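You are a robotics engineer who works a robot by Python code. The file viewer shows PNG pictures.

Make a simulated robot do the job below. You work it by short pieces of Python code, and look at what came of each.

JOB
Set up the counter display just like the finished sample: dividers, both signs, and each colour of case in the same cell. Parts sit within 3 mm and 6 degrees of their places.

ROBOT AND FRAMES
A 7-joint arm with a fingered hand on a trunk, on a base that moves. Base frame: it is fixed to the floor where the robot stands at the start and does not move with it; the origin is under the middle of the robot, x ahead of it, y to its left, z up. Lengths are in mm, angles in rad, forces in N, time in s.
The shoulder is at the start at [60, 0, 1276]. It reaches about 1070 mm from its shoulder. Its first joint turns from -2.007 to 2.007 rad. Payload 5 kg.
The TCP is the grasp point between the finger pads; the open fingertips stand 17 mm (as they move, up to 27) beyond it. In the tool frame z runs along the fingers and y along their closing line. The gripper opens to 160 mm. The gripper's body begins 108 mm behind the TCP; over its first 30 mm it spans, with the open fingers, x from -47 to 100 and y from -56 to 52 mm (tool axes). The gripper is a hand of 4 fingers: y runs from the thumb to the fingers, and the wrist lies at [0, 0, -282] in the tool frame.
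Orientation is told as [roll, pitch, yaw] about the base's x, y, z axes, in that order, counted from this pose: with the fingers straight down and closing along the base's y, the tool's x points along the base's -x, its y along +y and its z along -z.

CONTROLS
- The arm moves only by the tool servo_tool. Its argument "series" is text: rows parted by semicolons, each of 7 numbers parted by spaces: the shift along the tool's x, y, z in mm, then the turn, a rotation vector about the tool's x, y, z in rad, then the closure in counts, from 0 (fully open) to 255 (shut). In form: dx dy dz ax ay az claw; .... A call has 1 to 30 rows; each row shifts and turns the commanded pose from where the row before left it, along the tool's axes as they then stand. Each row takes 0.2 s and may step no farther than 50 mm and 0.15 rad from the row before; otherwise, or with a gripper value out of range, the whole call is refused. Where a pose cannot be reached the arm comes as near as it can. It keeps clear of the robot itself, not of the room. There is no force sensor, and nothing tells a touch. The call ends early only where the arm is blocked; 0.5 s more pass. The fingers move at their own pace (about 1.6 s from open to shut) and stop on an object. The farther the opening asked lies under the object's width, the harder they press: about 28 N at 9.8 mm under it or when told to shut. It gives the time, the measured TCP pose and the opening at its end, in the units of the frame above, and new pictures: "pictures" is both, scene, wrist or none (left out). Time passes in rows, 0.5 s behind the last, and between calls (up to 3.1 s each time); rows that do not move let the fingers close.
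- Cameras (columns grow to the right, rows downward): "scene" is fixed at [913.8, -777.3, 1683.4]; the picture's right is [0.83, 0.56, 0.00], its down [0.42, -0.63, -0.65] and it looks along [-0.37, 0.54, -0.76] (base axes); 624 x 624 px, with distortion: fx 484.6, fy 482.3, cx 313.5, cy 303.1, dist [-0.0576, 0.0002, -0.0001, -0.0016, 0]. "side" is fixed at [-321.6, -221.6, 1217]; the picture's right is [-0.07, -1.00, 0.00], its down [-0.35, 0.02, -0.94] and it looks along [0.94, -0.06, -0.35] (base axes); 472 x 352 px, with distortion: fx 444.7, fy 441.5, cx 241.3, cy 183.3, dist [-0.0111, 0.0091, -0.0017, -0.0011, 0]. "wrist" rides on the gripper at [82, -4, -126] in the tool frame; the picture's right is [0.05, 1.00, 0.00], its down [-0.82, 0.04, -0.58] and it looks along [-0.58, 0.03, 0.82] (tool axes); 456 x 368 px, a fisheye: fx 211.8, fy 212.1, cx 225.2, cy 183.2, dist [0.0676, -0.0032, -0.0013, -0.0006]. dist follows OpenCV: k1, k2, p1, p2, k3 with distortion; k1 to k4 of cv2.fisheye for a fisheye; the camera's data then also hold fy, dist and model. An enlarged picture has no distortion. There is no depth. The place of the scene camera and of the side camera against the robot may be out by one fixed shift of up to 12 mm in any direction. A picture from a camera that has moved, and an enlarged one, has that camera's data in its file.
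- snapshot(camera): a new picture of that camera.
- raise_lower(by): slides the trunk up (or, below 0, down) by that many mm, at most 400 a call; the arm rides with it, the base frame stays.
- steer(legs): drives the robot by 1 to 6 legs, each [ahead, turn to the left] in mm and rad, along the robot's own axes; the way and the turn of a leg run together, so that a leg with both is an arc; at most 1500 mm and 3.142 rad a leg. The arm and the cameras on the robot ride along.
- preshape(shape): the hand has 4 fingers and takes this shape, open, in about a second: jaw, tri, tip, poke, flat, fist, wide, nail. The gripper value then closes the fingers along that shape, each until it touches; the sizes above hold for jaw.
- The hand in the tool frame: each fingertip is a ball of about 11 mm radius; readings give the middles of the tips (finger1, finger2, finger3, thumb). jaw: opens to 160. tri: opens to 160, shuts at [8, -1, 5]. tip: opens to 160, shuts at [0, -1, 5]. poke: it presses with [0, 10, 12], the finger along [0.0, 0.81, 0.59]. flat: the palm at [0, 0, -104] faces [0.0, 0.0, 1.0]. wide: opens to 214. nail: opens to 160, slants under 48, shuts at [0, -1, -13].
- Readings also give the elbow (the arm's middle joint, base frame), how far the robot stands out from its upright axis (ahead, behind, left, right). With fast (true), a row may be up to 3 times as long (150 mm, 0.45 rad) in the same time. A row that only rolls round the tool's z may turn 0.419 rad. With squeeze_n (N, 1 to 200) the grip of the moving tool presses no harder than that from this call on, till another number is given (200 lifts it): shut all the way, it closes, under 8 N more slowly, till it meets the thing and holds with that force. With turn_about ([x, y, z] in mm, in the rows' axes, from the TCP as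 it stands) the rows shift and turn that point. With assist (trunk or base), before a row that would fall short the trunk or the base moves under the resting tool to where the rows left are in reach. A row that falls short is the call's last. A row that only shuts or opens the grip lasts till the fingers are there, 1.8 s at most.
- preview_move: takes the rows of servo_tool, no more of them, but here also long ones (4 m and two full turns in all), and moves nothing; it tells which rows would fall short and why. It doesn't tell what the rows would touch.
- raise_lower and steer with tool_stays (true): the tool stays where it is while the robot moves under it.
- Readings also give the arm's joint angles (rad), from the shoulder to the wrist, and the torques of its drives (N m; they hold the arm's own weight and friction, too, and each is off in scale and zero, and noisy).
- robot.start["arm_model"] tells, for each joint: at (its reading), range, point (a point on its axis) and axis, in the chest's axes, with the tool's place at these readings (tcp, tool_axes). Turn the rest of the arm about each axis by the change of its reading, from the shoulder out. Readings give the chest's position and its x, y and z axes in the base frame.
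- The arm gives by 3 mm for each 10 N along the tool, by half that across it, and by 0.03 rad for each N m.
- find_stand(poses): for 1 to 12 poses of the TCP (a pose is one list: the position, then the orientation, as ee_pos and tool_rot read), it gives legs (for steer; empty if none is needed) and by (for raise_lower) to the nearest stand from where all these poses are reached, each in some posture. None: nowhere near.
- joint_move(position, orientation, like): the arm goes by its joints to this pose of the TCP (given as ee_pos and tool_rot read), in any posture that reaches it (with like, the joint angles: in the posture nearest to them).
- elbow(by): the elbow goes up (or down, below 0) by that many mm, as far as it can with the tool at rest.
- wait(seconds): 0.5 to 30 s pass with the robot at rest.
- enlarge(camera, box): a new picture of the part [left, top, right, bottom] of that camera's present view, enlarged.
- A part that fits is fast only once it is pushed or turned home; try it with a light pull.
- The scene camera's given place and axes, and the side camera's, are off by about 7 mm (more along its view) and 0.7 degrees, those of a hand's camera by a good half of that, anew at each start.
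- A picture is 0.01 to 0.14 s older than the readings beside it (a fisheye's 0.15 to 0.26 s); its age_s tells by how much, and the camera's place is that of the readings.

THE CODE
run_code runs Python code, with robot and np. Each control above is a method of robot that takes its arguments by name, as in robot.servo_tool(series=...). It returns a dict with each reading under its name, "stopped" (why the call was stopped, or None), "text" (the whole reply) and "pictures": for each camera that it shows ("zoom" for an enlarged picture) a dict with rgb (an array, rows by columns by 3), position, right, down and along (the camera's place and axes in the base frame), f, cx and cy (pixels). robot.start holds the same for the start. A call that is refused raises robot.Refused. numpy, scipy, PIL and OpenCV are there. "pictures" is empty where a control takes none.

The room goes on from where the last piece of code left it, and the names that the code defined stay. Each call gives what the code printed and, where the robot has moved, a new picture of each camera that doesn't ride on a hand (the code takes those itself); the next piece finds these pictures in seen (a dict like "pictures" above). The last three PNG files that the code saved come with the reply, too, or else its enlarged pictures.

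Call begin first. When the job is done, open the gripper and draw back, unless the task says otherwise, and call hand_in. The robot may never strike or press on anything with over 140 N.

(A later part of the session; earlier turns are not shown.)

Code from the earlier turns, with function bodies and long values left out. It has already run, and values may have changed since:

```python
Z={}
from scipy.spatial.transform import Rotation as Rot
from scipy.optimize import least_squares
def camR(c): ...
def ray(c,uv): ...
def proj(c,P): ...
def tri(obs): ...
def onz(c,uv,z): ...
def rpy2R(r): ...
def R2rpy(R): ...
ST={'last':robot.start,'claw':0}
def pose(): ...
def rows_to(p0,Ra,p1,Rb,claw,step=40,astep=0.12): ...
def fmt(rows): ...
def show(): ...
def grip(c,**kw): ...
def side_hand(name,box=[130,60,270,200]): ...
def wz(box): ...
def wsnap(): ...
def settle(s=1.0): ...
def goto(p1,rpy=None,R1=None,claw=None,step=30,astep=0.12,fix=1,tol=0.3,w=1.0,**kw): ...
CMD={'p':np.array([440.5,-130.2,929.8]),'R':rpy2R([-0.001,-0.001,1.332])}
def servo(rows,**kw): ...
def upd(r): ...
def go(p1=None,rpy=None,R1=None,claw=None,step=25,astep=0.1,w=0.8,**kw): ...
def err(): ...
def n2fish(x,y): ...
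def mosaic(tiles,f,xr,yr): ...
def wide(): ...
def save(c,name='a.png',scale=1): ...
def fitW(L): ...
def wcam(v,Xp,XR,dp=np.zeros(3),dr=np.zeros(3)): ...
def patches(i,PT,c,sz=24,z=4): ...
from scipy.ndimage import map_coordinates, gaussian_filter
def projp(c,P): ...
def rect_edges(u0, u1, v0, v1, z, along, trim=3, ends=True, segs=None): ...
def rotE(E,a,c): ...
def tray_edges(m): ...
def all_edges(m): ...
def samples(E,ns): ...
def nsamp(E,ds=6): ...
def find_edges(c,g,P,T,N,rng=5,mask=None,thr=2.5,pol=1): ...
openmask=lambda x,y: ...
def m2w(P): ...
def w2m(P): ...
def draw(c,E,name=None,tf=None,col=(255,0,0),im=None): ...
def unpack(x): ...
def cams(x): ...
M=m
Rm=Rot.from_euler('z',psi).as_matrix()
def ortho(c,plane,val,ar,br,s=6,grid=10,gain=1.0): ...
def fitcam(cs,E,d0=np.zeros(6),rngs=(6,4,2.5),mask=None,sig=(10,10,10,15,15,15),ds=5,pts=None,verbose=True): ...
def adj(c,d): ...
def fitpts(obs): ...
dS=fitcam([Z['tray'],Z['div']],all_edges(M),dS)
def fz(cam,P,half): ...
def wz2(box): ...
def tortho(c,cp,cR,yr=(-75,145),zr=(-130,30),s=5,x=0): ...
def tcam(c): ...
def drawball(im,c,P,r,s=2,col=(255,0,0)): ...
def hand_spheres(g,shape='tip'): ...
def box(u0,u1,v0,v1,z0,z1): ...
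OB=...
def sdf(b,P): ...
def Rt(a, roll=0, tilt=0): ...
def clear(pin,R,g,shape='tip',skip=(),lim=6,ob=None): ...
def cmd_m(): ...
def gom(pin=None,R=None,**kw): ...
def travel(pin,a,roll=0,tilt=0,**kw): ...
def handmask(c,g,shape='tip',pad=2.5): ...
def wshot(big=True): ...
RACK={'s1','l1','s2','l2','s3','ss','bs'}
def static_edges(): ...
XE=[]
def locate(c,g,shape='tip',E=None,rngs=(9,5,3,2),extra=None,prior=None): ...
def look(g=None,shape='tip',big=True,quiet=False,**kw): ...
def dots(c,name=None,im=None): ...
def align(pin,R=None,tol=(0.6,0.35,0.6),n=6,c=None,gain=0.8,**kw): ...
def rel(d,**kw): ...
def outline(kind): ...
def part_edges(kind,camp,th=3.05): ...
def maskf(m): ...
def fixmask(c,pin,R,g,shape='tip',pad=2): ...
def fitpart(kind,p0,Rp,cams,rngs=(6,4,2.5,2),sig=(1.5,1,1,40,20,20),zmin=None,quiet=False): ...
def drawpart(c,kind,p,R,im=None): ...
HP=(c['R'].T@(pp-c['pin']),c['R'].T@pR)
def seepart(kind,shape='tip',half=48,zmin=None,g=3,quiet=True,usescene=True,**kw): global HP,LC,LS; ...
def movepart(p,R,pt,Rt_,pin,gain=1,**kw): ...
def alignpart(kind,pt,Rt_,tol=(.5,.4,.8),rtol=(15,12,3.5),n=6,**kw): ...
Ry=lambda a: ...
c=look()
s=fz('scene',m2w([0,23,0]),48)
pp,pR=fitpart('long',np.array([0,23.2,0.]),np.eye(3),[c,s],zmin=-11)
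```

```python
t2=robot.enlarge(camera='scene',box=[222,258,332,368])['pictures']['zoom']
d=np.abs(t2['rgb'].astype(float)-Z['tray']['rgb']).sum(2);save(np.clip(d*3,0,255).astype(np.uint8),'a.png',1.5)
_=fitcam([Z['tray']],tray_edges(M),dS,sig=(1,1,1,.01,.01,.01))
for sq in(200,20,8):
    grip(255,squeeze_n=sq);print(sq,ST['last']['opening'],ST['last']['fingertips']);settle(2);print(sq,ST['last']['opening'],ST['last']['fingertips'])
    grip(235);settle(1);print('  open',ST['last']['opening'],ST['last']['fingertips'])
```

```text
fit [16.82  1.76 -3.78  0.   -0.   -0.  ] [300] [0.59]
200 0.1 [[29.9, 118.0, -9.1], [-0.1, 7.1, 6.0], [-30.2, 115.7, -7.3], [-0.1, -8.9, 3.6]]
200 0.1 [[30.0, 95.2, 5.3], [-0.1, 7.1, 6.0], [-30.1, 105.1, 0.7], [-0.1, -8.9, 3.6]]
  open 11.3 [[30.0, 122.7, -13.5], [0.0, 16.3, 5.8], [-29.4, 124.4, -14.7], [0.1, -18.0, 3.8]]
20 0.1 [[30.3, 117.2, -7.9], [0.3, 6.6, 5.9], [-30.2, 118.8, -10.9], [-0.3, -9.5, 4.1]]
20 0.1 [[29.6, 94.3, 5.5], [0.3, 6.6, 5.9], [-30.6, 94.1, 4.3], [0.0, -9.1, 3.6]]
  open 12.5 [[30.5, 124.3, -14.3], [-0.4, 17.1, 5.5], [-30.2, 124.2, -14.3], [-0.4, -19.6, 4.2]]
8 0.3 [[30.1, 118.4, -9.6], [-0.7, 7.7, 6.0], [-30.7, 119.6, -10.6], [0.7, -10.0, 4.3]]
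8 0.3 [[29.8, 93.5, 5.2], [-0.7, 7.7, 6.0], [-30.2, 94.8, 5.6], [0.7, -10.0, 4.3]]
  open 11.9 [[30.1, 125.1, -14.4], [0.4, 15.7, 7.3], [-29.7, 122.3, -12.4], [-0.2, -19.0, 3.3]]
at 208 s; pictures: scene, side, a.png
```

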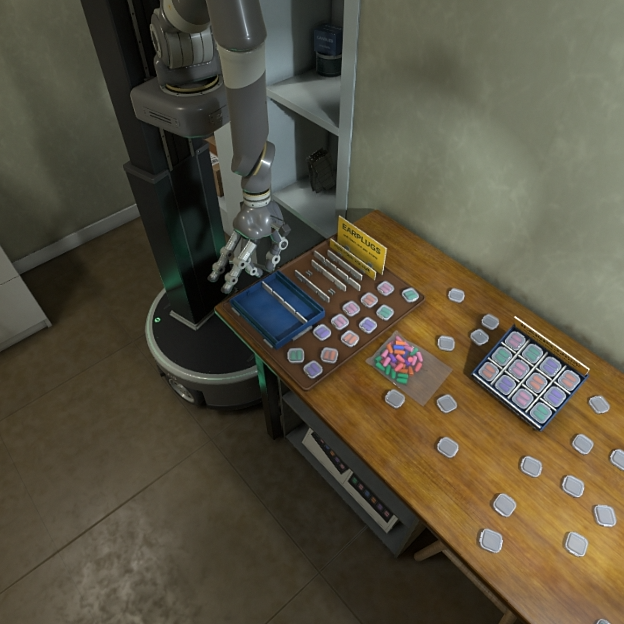

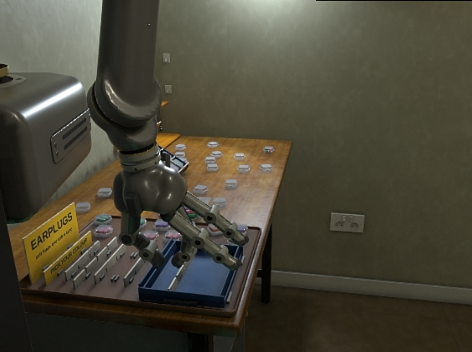

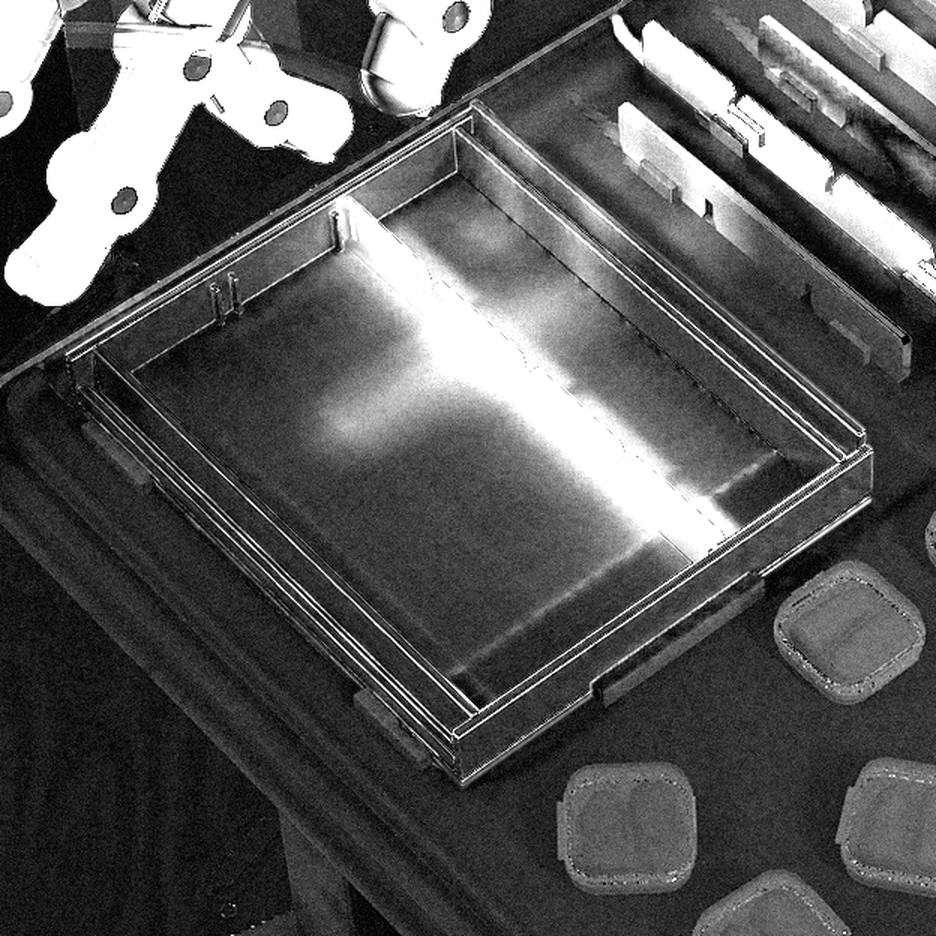

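```python
TO=np.zeros(3)
def tT(P,to=None):
    to=TO if to is None else to
    return np.asarray(P,float)@Rot.from_euler('z',to[2]/1000).as_matrix().T+[to[0],to[1],0]
def tR(): return Rot.from_euler('z',TO[2]/1000).as_matrix()
def fittray(cams,to0,rngs=(4,2.5,2)):
    E=tray_edges(M);P,T,N=samples(E,nsamp(E,2));to=np.array(to0,float)
    gs=[gaussian_filter(c['rgb'][...,2].astype(np.float32),0.6) for c in cams]
    for rng in rngs:
        F=[find_edges(c,g,m2w(tT(P,to)),T@Rm.T,N@Rm.T,rng,maskf(c['mask']) if 'mask' in c else None) for c,g in zip(cams,gs)]
        def res(x):
            r=np.concatenate([np.sum((projp(c,m2w(tT(P[ok],x)))-q[ok])*n[ok],1) for c,(ok,q,n,o) in zip(cams,F)]);return r/np.sqrt(1+(r/.6)**2)**.8
        to=least_squares(res,to).x
    return to
TB=fittray([adj(Z['tray'],dS)],[0,0,0])
def trayoff():
    global TO
    t=adj(robot.enlarge(camera='scene',box=[222,258,332,368])['pictures']['zoom'],dS);p,R=cmd_m();t['mask']=fixmask(t,p,R,ST['last']['opening'],pad=5)
    TO=fittray([t],TO+TB)-TB;print('tray offset',TO);return t
t=trayoff();print(TB)
def static_edges():
    E=[(tT(a),tT(b),n) for a,b,n in tray_edges(M)+XE]
    for k in RACK:
        v=M[k+'v']
        if k in('ss','bs'): E+=rect_edges(-82,82,v-M['ts']/2,v+M['ts']/2,M[k+'z'],'u',ends=False)
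        else:
            segs=[(-60,60)] if k[0]=='s' else [(-82,-50),(-40,-5),(5,40),(50,82)]
            E+=rect_edges(0,0,v-M['td']/2,v+M['td']/2,M['zd'],'u',ends=False,segs=segs)
    return E
c=look();s=fz('scene',m2w([0,23,0]),48);s['mask']=fixmask(s,c['pin'],c['R'],8)
pp,pR=fitpart('long',np.array([0,23.2,0.]),np.eye(3),[c,s],zmin=-11)
save(ortho(s,'v',pp[1]-1.5,(-100,100),(-25,10)),'a.png')
_hs=hand_spheres
def hand_spheres(g,shape='tip'):
    S,nm=_hs(g,'tip' if shape.startswith('tip') else shape)
    if shape=='tip2' or (shape=='tip' and ST['claw']==255):
        for f in(.5,1):
            k=np.char.startswith(nm,'spare');Q=S[k][:len(S[k])].copy() if f==.5 else Q0.copy();Q0=Q.copy()
            a=f*0.262;y=Q[:,1]-38;z=Q[:,2]+108;Q[:,1]=38+y*np.cos(a)-z*np.sin(a);Q[:,2]=-108+y*np.sin(a)+z*np.cos(a)
            S=np.vstack([S,Q]);nm=np.r_[nm,['crept']*len(Q)]
    return S,nm
S,nm=hand_spheres(3,'tip2');print(S[nm=='crept'][[0,-1]],S[nm=='crept'][:,2].max())
del OB['l1'];OB['L1']=box(-88,88,21.7,24.7,-20,0.5)
for tl in(0.15,0.25,0.35):
    print(tl,clear(np.array([-77,M['l2v'],-6.3]),Rt(np.pi,-.1,tl),3,'tip2',skip=['l2']),clear(np.array([-77,M['l2v'],-6.3]),Rt(np.pi,-.1,tl),7.4,'tip',skip=['l2']))
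    print('   ',clear(np.array([-77,-21.8,3]),Rt(np.pi,-.1,tl),3,'tip2'))
```

```text
tray offset [-0.64  0.37  1.32]
[-0.12  0.    0.02]
pin [-76.52  24.93  50.44] dev [ 1.16  0.66  0.35  0.87 -6.03 -5.89] n 359 med 0.26 sd [0.07 0.04 0.06] read [-0.54 -0.62 -0.91]
part [-0.3  23.39  0.45] rot [ 4.83  1.24 -2.78] d [-0.3   0.19  0.45  4.83  1.23 -2.79] [94, 127] [0.09, 0.05]
[[ -30.    108.74   -1.85   11.5 ]
 [  30.     38.   -108.     12.5 ]] 6.4809694985559645
0.15 {'mat': (0.3, 'thumbnail'), 'rimL': (0.3, 'crept'), 's1': (-1.5, 'crept'), 's2': (5.1, 'finger'), 's3': (3.1, 'thumb')} {'mat': (0.1, 'thumbnail'), 's2': (4.3, 'finger'), 's3': (2.1, 'thumb')}
    {'wl': (0.3, 'thumb')}
0.25 {'mat': (0.3, 'thumbnail'), 'rimL': (-2.8, 'crept'), 's1': (0.9, 'crept'), 's2': (5.8, 'finger'), 's3': (3.7, 'thumb')} {'mat': (0.1, 'thumbnail'), 's2': (4.9, 'finger'), 's3': (2.6, 'thumb')}
    {'wl': (0.4, 'thumb')}
0.35 {'mat': (0.4, 'thumbnail'), 'rimL': (-5.9, 'crept'), 's1': (3.3, 'crept'), 's3': (4.2, 'thumb')} {'mat': (0.3, 'thumbnail'), 's2': (5.5, 'finger'), 's3': (3.2, 'thumb')}
    {'wl': (0.2, 'thumb')}
at 208 s; pictures: a.png
```

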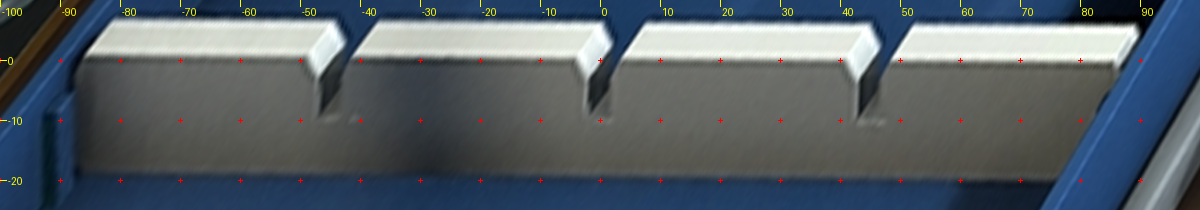

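```python
XE+=rect_edges(0,0,23.05-1.53,23.05+1.53,0.3,'u',ends=False,segs=[(-82,-50),(-40,-5),(5,40),(50,82)]) if 0 else []
grip(243,squeeze_n=20)
Rg=Rt(np.pi,-.1,0.2);v=M['l2v']
print(clear(np.array([-76.5,v,-6]),Rg,7.4,skip=['l2']))
gom([-76.5,v,45],Rg,step=15)
gom([-76.5,v,14],Rg,step=8);c=align([-76.5,v,14],Rg,tol=(.8,.6,1.5),n=3)
rel([0,0,-11],step=3);c=align([-76.5,v,3],Rg,tol=(.8,.5,1),n=3)
rel([0,0,-9],step=3);c=align([-76.5,v,-6.0],Rg,tol=(.8,.4,.7),n=4)
save(wz2([170,110,290,230]),'a.png',1.5);save(fz('side',m2w([-70,v-30,0]),50),'c.png',2);print(ST['last']['opening'],ST['last']['fingertips'])
```

```text
{'mat': (0.4, 'thumbnail'), 's2': (4.2, 'finger'), 's3': (2.0, 'thumb')}
aligned 1 pin [-76.29 201.93  13.82] err [-0.21  0.08  0.18] rot [ 2.74  1.65 -0.05] n 310 med 0.11
aligned 0 pin [-76.44 202.07   3.72] err [-0.06 -0.06 -0.72] rot [ 2.4   1.47 -0.19] n 286 med 0.13
aligned 2 pin [-76.1  201.8   -5.51] err [-0.4   0.2  -0.49] rot [ 1.63  1.17 -0.11] n 255 med 0.13
5.7 [[30.1, 125.1, -14.4], [-0.1, 14.0, 6.1], [-30.1, 121.9, -13.4], [0.3, -15.5, 4.9]]
at 221 s; pictures: scene, side, a.png, c.png
```

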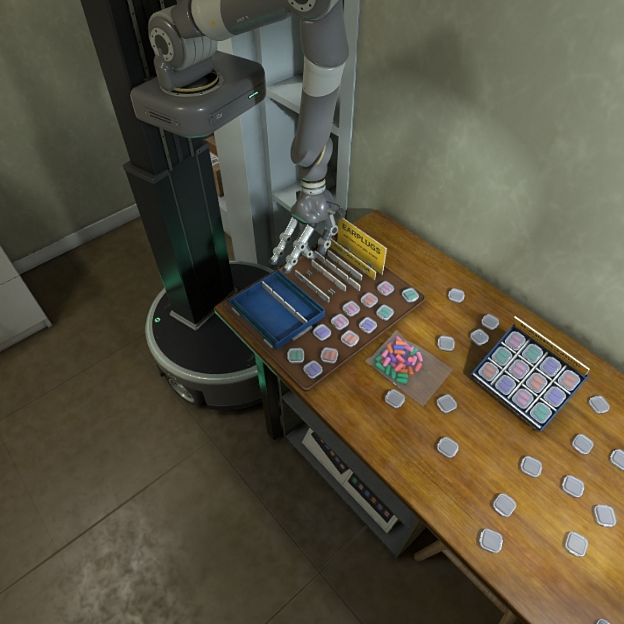

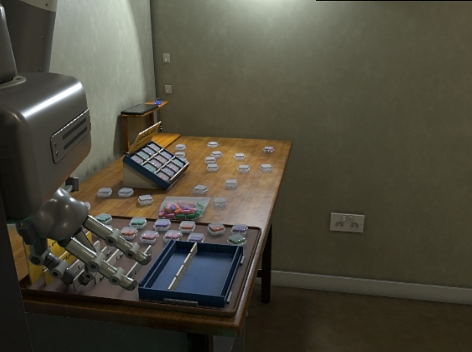

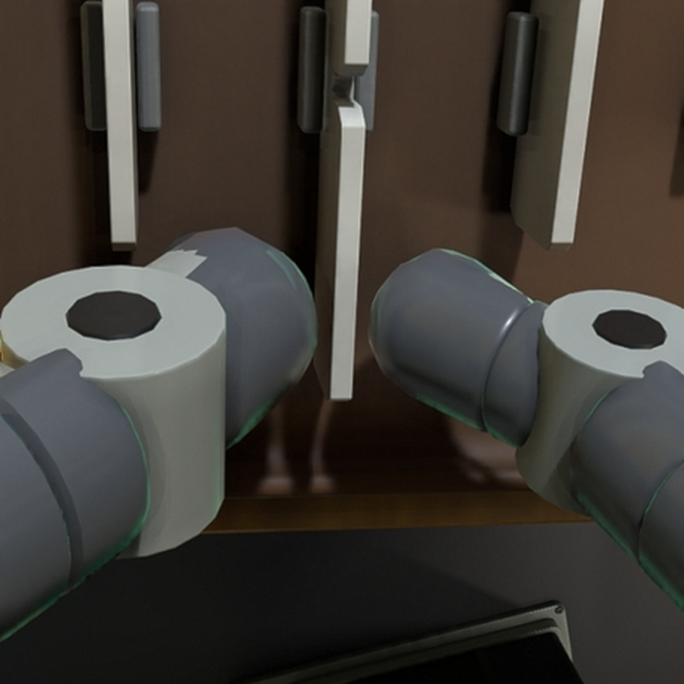

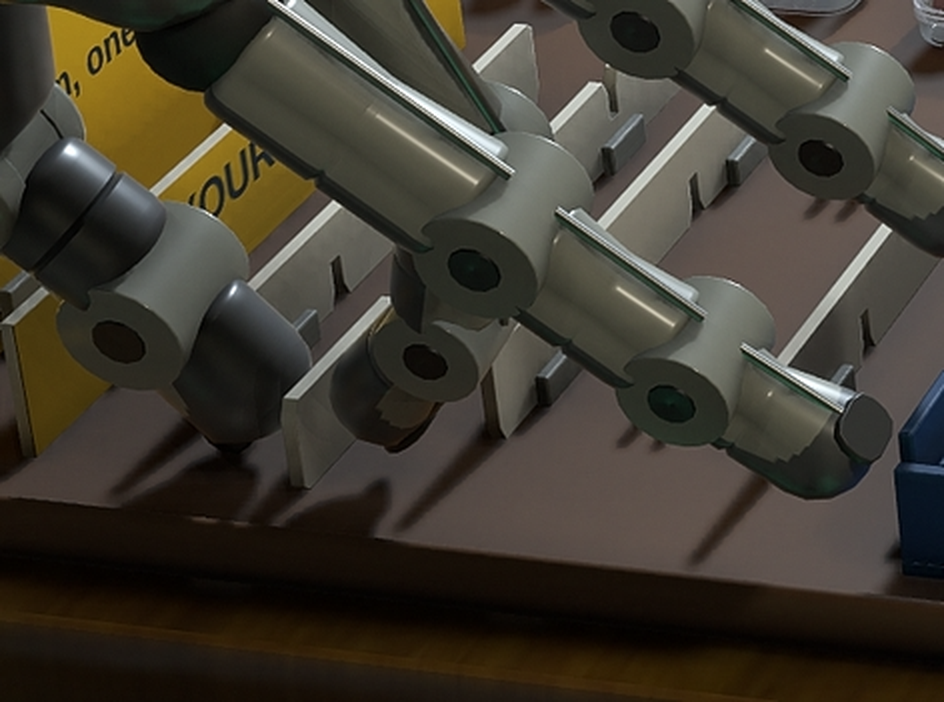

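```python
def close_lift(dz=(2,3,5,10,10,10),sq=20,claw=255,pause=1):
    up=CMD['R'].T@np.array([0,0,1.]);ST['claw']=claw
    r=servo([[0,0,0,0,0,0,claw]]*(1+pause)+[[*(up*d),0,0,0,claw] for d in dz],squeeze_n=sq);settle(1.5)
    print('closed',ST['last']['opening'],ST['last']['fingertips']);return r
def firstsee(kind,p_rack,c0,shape='tip',half=48):
    global HP,LC,LS
    HP=(c0['R'].T@(np.array(p_rack)-c0['pin']),c0['R'].T)
    c=look(g=3,shape=shape,quiet=True);p0=c['pin']+c['R']@HP[0];R0_=c['R']@HP[1]
    s=fz('scene',m2w(p0+R0_@[0,0,-10 if kind!='bs' else -45]),half);s['mask']=fixmask(s,c['pin'],c['R'],3,shape)
    p,R=fitpart(kind,p0,R0_,[c,s]);HP=(c['R'].T@(p-c['pin']),c['R'].T@R);LC,LS=c,s
    save(drawpart(c,kind,p,R)[:900,300:1000],'a.png');save(drawpart(s,kind,p,R),'b.png',1.5);return p,R,c
c0=c;close_lift();RACK.discard('l2');del OB['l2']
pp,pR,c=firstsee('long',[-0.2,M['l2v'],-2.5],c0)
```

```text
closed 0.0 [[29.9, 94.4, 4.6], [0.0, 8.7, 6.0], [-30.0, 103.4, 2.0], [0.0, -10.3, 2.8]]
part [ -1.73 201.9   39.04] rot [ 9.32 14.23  4.91] d [ 0.03 -0.09  0.62 11.67 15.09  5.14] [114, 173] [0.18, 0.16]
at 225 s; pictures: scene, side, a.png, b.png
```

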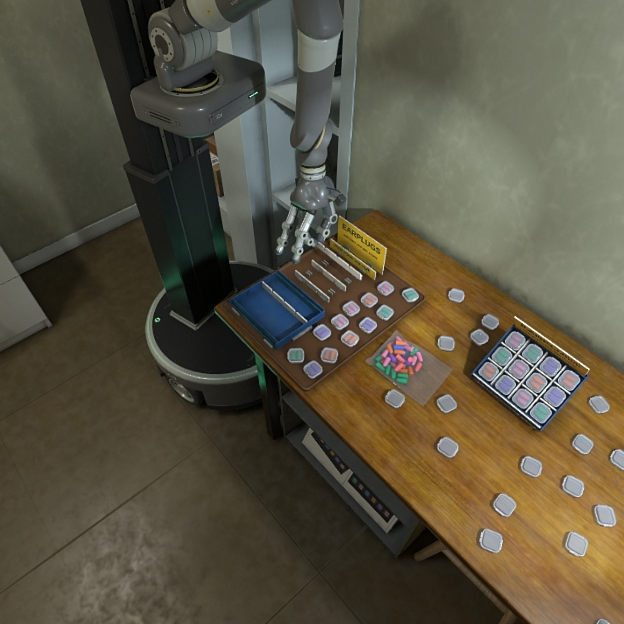

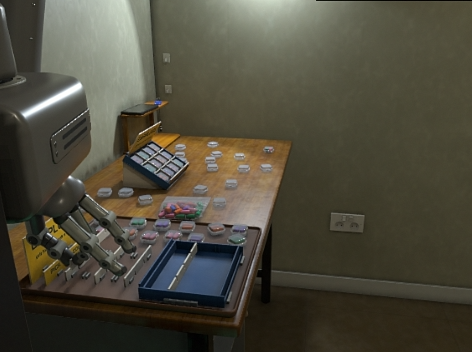

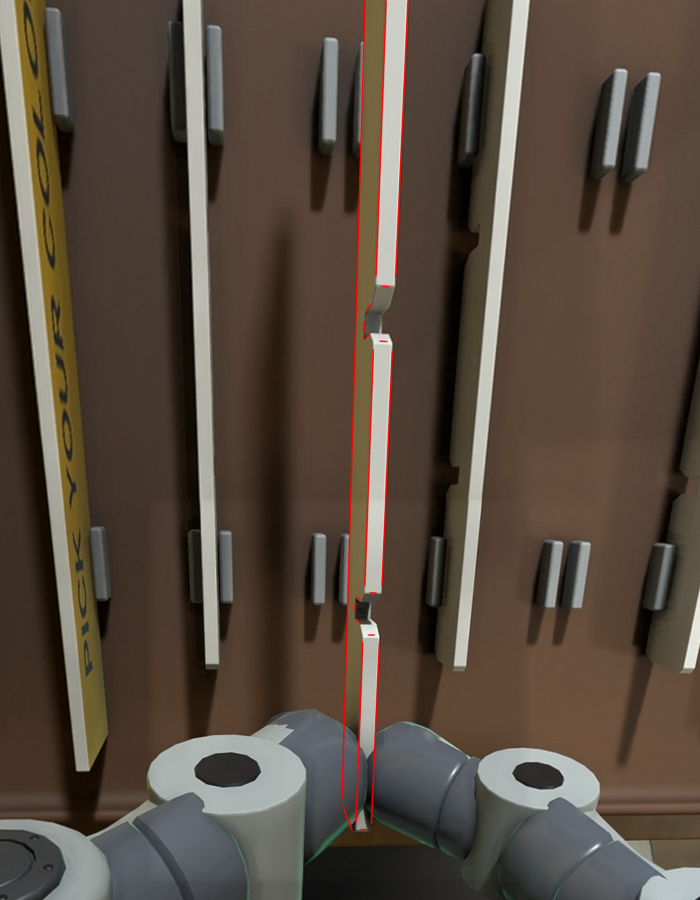

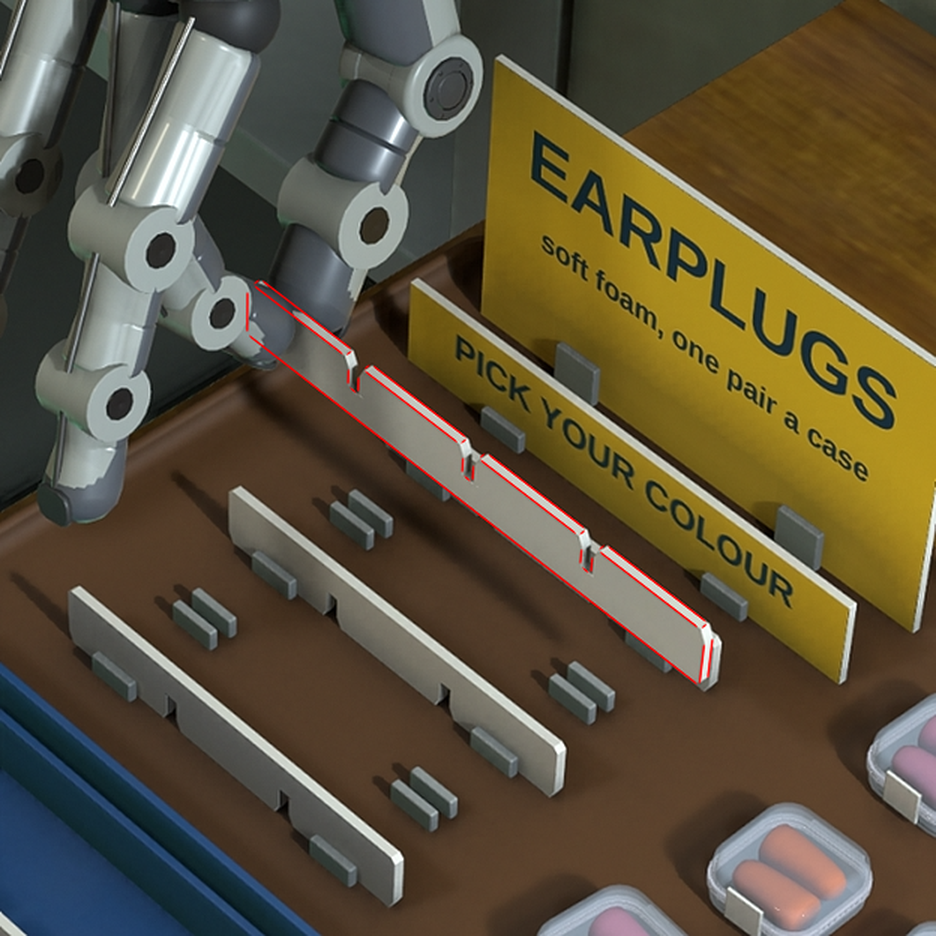

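```python
t=trayoff()
tgt=lambda u,v,z:tT([u,v,z])
movepart(pp,pR,tgt(0,-21.8,42),tR()@Ry(.008),c['pin'],step=14)
pp,pR,c=seepart('long')
movepart(pp,pR,tgt(0,-21.8,23),tR()@Ry(.008),c['pin'],step=5)
pp,pR,c=alignpart('long',tgt(0,-21.8,23),tR()@Ry(.008),tol=(.45,.4,1.2),rtol=(15,12,4.5));print(tgt(0,-21.8,23))
save(dots(c,im=drawpart(c,'long',pp,pR)),'a.png');save(drawpart(LS,'long',pp,pR),'b.png',1.5);print(ST['last']['fingertips'])
```

```text
tray offset [-0.59  0.36  1.56]
 part [  2.02 -22.71  38.76] rot [ 1.9   9.45 -3.36] pin [-74.05 -22.21  34.76] slip [ 0.14 -0.03  0.15] n 272 0.18
 part [ -1.76 -21.91  23.4 ] rot [-0.23  9.06  4.94] pin [-77.68 -21.96  19.87] slip [-0.25  0.04  0.42] n 250 0.32
 part [ -0.63 -20.88  23.35] rot [1.08 7.   4.11] pin [-76.76 -20.91  19.41] slip [ 0.26 -0.02 -0.18] n 249 0.21
 part [ -0.62 -20.88  23.34] rot [0.58 7.48 4.29] pin [-76.73 -20.92  19.49] slip [-0.03  0.    0.05] n 248 0.21
 part [ -0.61 -21.52  23.13] rot [-0.1  10.59 -3.01] pin [-76.48 -21.    19.55] slip [-0.26  0.01 -0.02] n 247 0.23
 part [ -0.62 -20.93  23.02] rot [0.53 7.56 4.03] pin [-76.75 -20.95  19.17] slip [ 0.28 -0.01  0.05] n 249 0.24
 part [ -0.63 -20.87  23.01] rot [0.37 7.18 3.95] pin [-76.78 -20.88  19.14] slip [0.01 0.   0.02] n 248 0.23
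 part [ -0.54 -21.54  22.86] rot [-0.29 10.65 -3.12] pin [-76.42 -21.01  19.33] slip [-0.28  0.01 -0.02] n 248 0.24
[ -0.55 -21.44  23.  ]
[[29.9, 94.4, 4.6], [0.0, 8.7, 6.0], [-30.0, 103.4, 2.0], [0.0, -10.3, 2.8]]
at 238 s; pictures: scene, side, a.png, b.png
```

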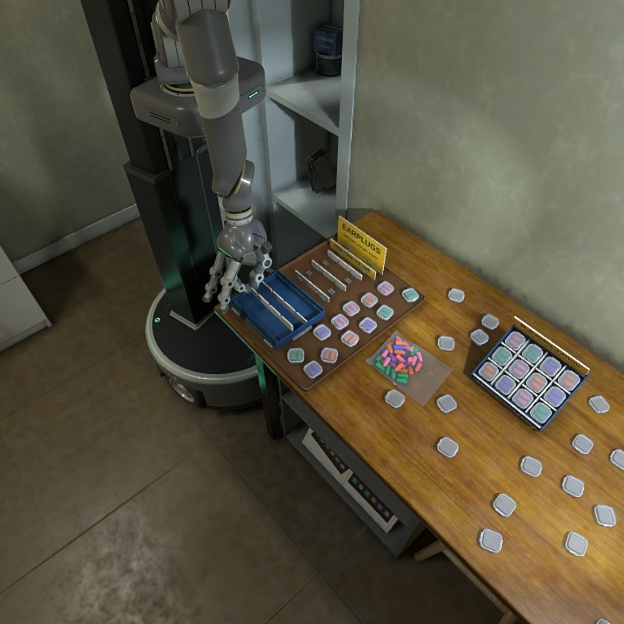

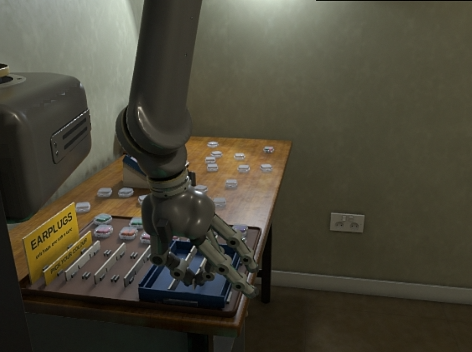

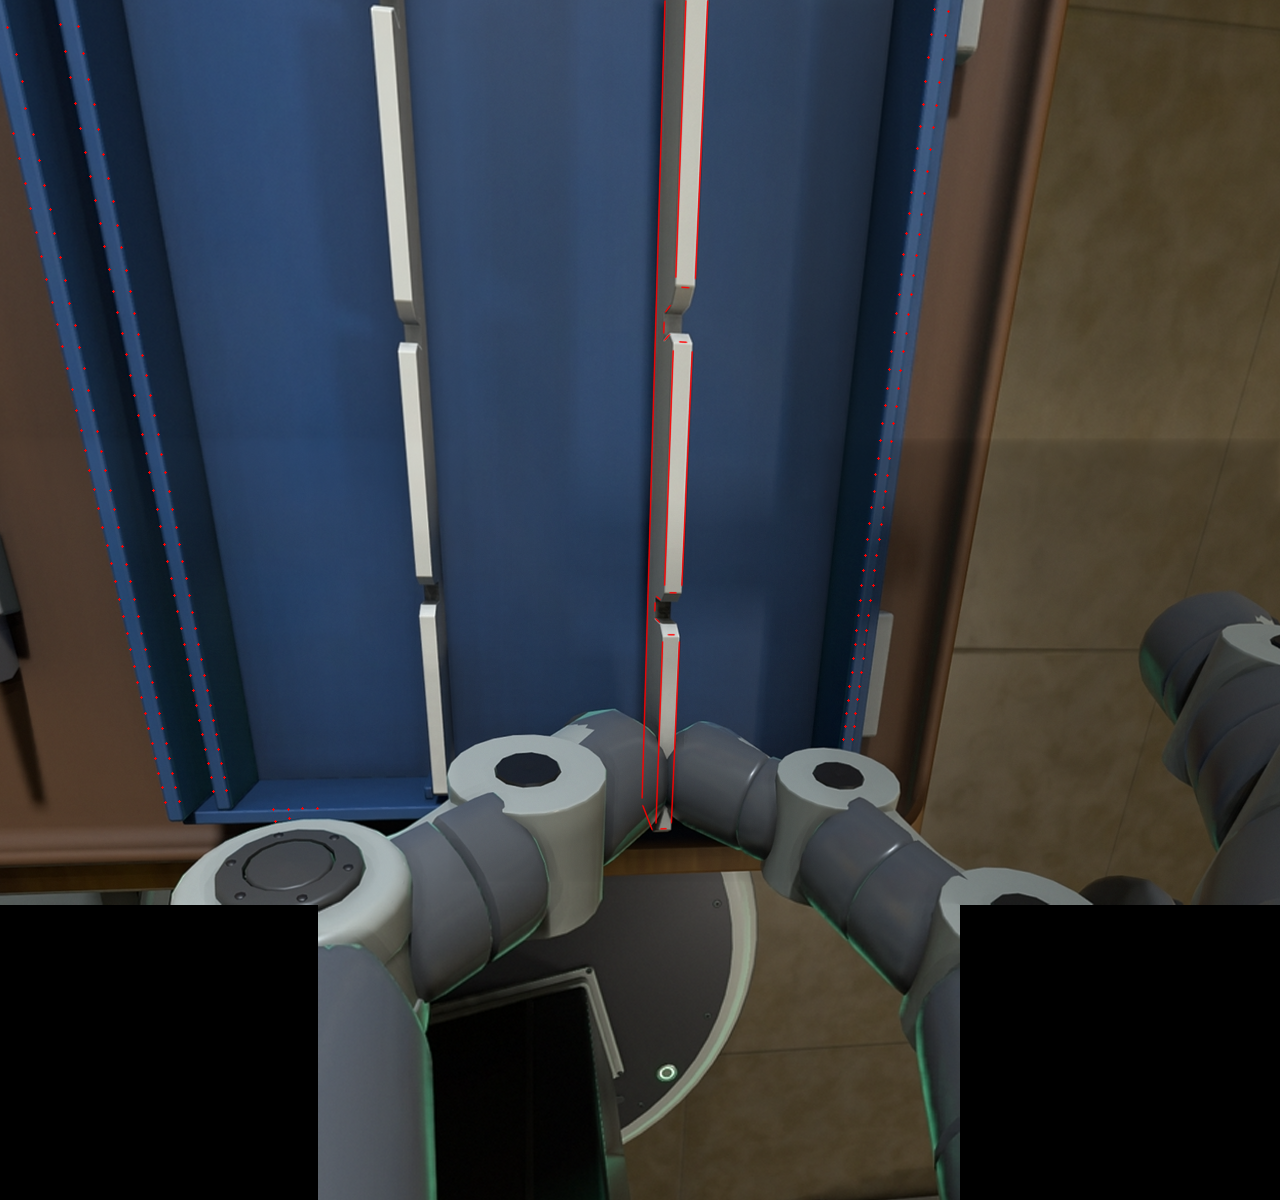

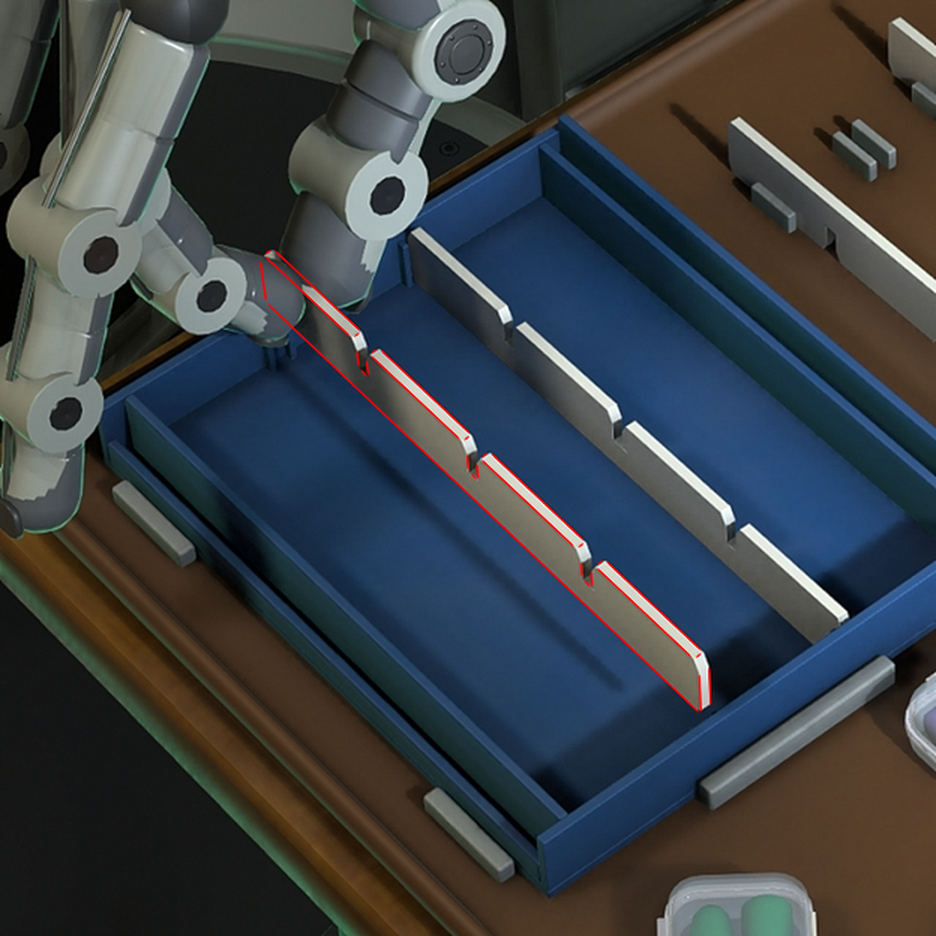

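```python
def ends(p,R,h=88): return tT([0,0,0])*0+np.array([ (p+R@[s*h,0,-20]-[TO[0],TO[1],0])@tR() for s in(-1,1)])
rel([0,0,-4.5],step=1.5);pp,pR,c=seepart('long',zmin=0);e=ends(pp,pR);print(e)
if np.all(np.abs(e[:,1]+21.8)<0.85):
    rel([0,0,-6],step=1.5);pp,pR,c=seepart('long',zmin=0);print(ends(pp,pR))
save(drawpart(LS,'long',pp,pR),'b.png',1.5)
```

```text
part [ -0.52 -22.01  18.12] rot [ 6.03  9.47 -3.56] pin [-76.44 -21.44  14.52] slip [ 0.04 -0.01  0.02] n 233 0.19
[[-88.16 -21.79  -1.05]
 [ 87.83 -22.69  -2.72]]
at 240 s; pictures: scene, side, b.png
```

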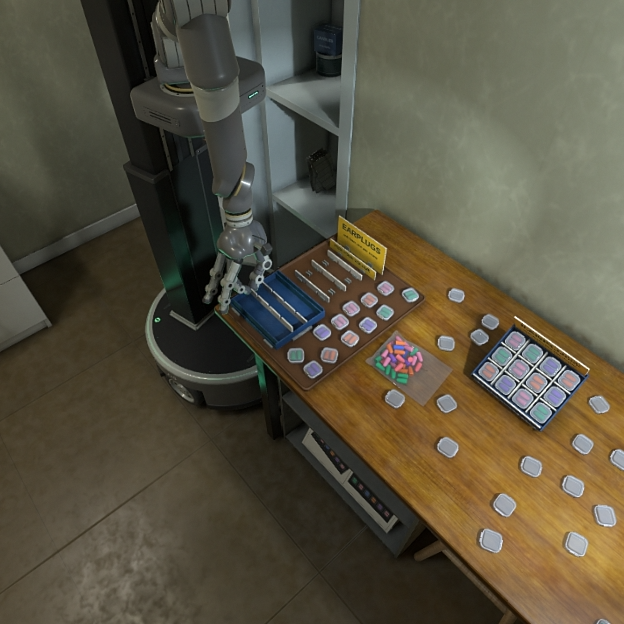

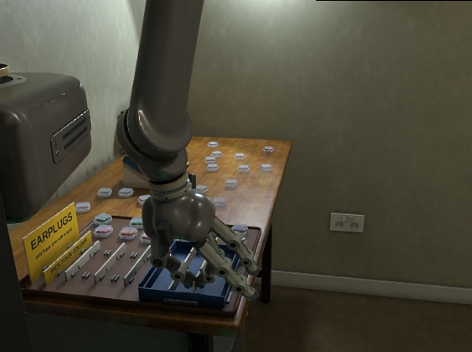

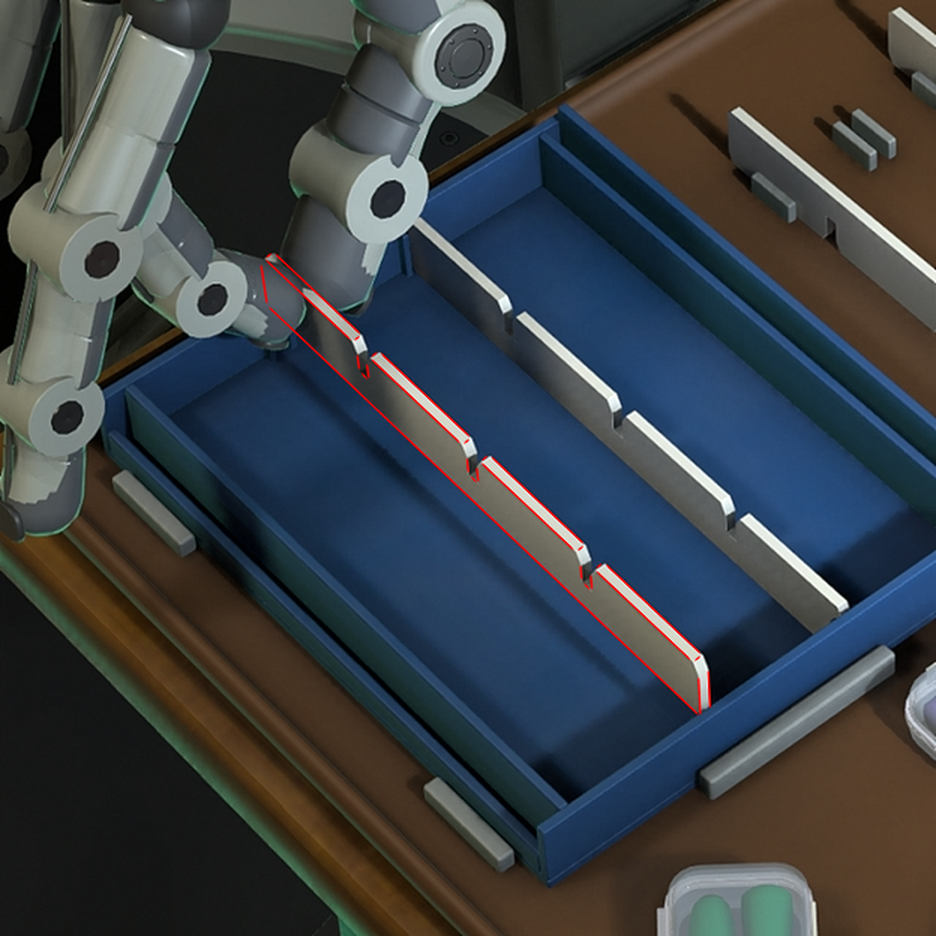

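```python
for i in range(4):
    p0,Rc=cmd_m();gom(p0+[0,0.25,0],Rot.from_euler('z',0.0015).as_matrix()@Rc,w=.6)
    pp,pR,c=seepart('long',zmin=0);e=ends(pp,pR);print(e)
    if np.all(np.abs(e[:,1]+21.8)<0.7): break
if np.all(np.abs(e[:,1]+21.8)<0.8):
    rel([0,0,-6],step=1.5);pp,pR,c=seepart('long',zmin=0);print(ends(pp,pR))
save(drawpart(LS,'long',pp,pR),'b.png',1.5)
```

```text
part [ -1.08 -22.78  18.06] rot [ 5.61  9.76 -3.65] pin [-77.08 -22.21  14.47] slip [ 0.08 -0.    0.  ] n 230 0.21
[[-88.72 -22.56  -1.08]
 [ 87.27 -23.48  -2.8 ]]
 part [ -0.45 -20.32  17.98] rot [7.05 7.66 4.2 ] pin [-76.18 -20.34  14.17] slip [-0.26  0.01 -0.07] n 236 0.24
[[-88.05 -20.77  -1.35]
 [ 87.94 -20.31  -2.7 ]]
 part [ -0.42 -20.35  18.  ] rot [7.13 7.56 4.22] pin [-76.12 -20.37  14.18] slip [-0.02 -0.   -0.02] n 234 0.24
[[-88.02 -20.8   -1.33]
 [ 87.97 -20.33  -2.67]]
 part [ -0.39 -20.35  18.  ] rot [6.77 7.31 4.09] pin [-76.18 -20.37  14.18] slip [ 0.09 -0.    0.03] n 234 0.22
[[-87.98 -20.8   -1.35]
 [ 88.01 -20.36  -2.64]]
at 244 s; pictures: scene, side, b.png
```

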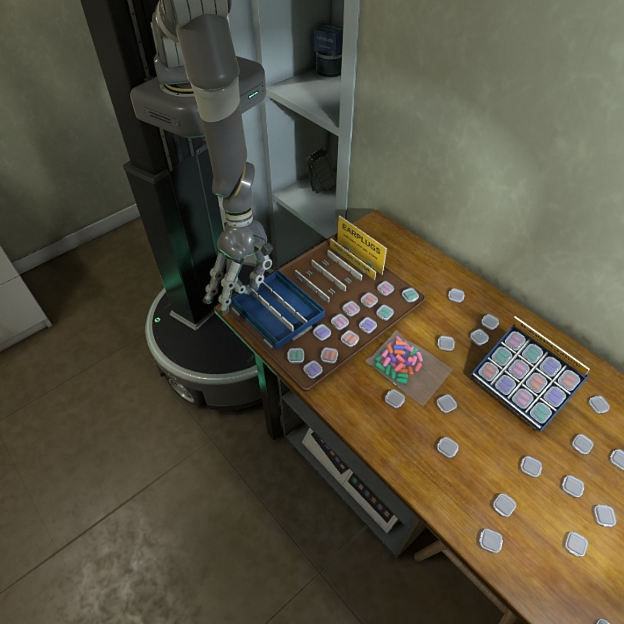

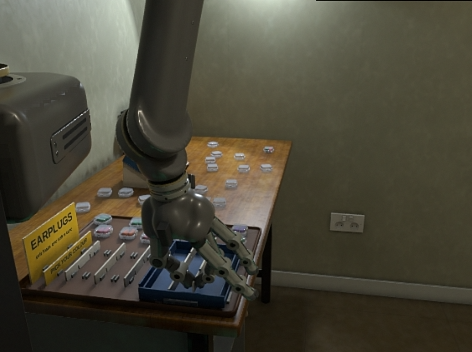

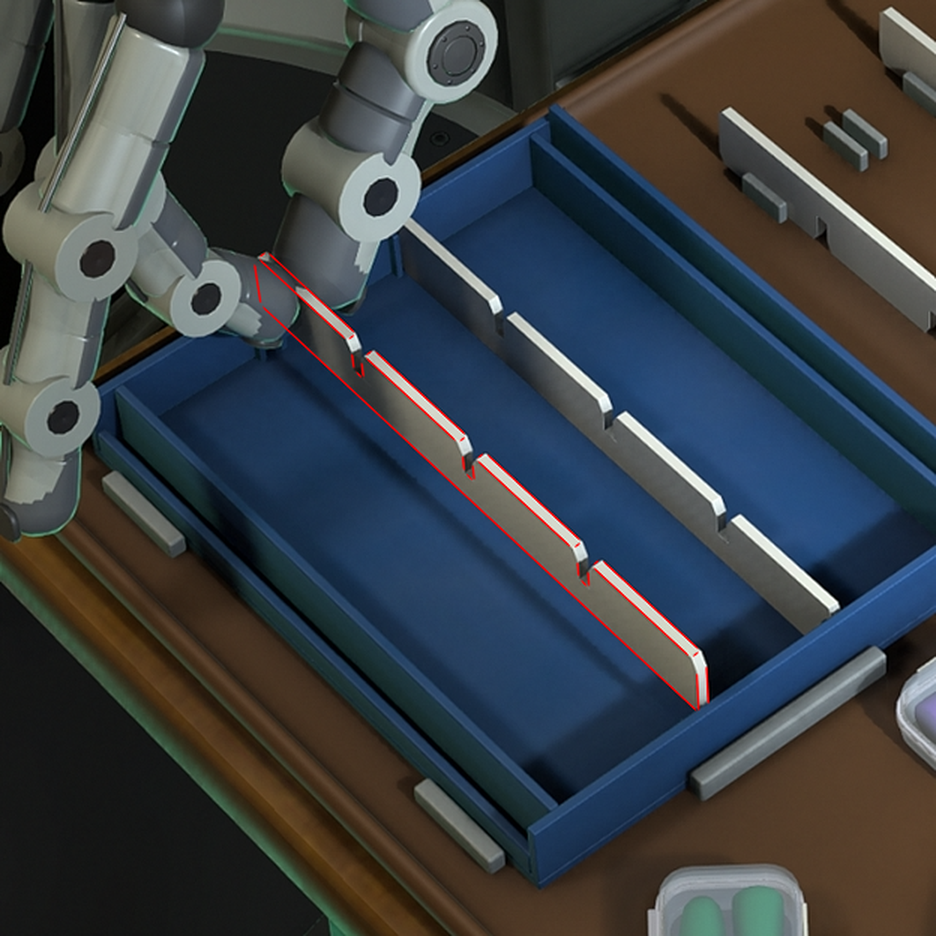

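```python
for i in range(8):
    rel([-0.4*e[:,0].mean(),0.6*(-21.8-e[:,1].mean()),0.3*(18.3-pp[2])],w=.6)
    pp,pR,c=seepart('long',zmin=0);e=ends(pp,pR);print(e.ravel())
    if np.all(np.abs(e[:,1]+21.8)<0.65): break
if np.all(np.abs(e[:,1]+21.8)<0.8):
    rel([0,0,-6],step=1.5);pp,pR,c=seepart('long',zmin=0);print(ends(pp,pR))
save(drawpart(LS,'long',pp,pR),'b.png',1.5)
```

```text
part [ -0.47 -20.47  18.53] rot [17.15  7.13  4.07] pin [-76.73 -20.41  15.17] slip [0.37 0.01 0.54] n 235 0.22
[-88.06 -20.71  -0.84  87.94 -20.26  -2.09]
 part [ -1.1  -21.21  18.33] rot [12.26  8.95  4.9 ] pin [-77.18 -21.29  14.64] slip [-0.09 -0.02 -0.52] n 235 0.21
[-88.72 -21.62  -0.88  87.27 -21.03  -2.45]
 part [ -1.05 -21.2   18.33] rot [10.07  8.77  4.85] pin [-77.08 -21.24  14.89] slip [-0.1   0.02  0.23] n 236 0.38
[-88.67 -21.65  -0.9   87.32 -21.07  -2.44]
 part [ -0.25 -21.94  18.27] rot [11.45  8.28  4.59] pin [-76.33 -21.99  14.58] slip [ 0.09 -0.01 -0.17] n 234 0.24
[-87.86 -22.34  -1.    88.13 -21.8   -2.46]
 part [ -0.41 -22.04  11.71] rot [ 0.59 19.26 13.16] pin [-75.82 -22.18  10.25] slip [-1.13 -0.19  2.08] n 226 0.21
[[-88.23 -23.42  -6.6 ]
 [ 87.73 -21.38  -9.99]]
at 249 s; pictures: scene, side, b.png
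```

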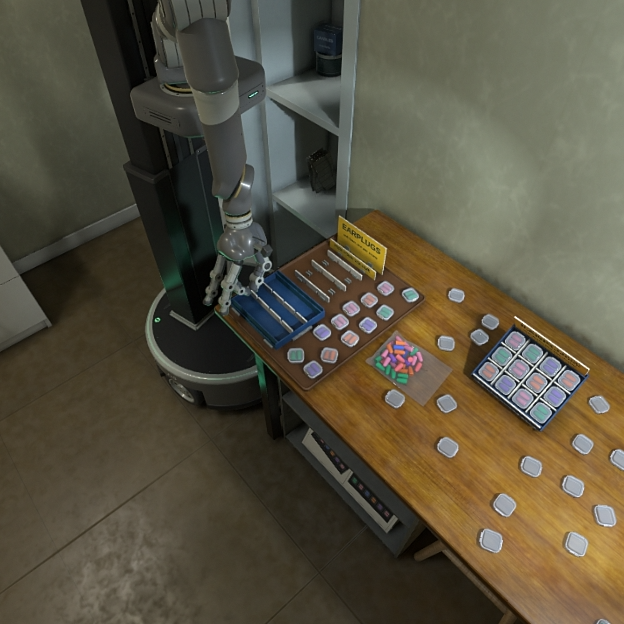

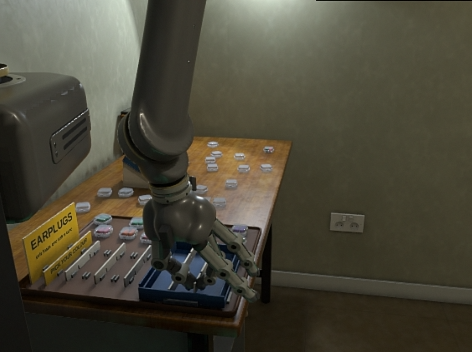

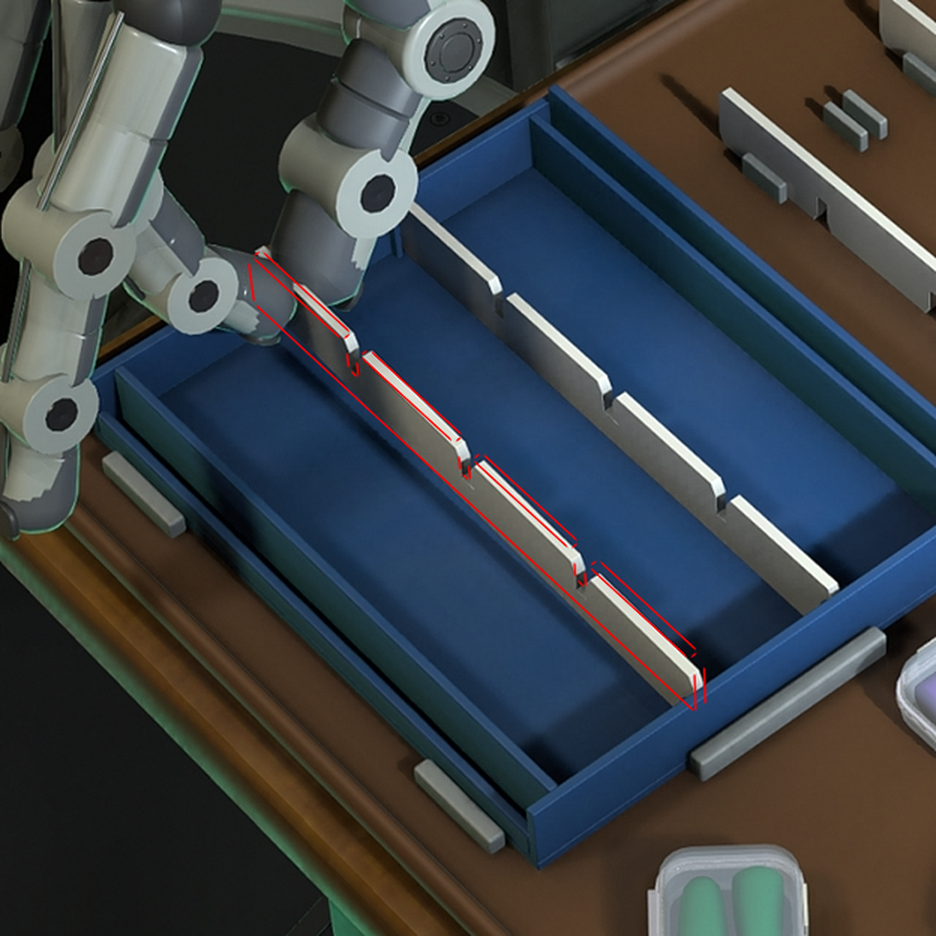

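```python
c=LC;s=LS
pp,pR=fitpart('long',np.array([-1,-22.2,9.5]),Ry(.06),[c,s],rngs=(7,5,3,2),zmin=-2,sig=(2,1,2,30,30,10));print(ends(pp,pR))
HP=(c['R'].T@(pp-c['pin']),c['R'].T@pR)
save(drawpart(s,'long',pp,pR),'b.png',1.5);save(drawpart(c,'long',pp,pR)[:900,300:1000],'a.png')
save(fz('side',m2w([-80,-22,0]),35),'c.png',2);t=trayoff()
```

```text
part [  0.12 -22.29  10.24] rot [17.67 65.66  5.26] d [ 1.12 -0.09  0.74 17.34  5.71  5.2 ] [78, 107] [0.11, 0.03]
[[-88.45 -22.62  -3.94]
 [ 87.16 -21.97 -15.49]]
tray offset [-0.49  0.22  0.76]
at 249 s; pictures: b.png, a.png, c.png
```

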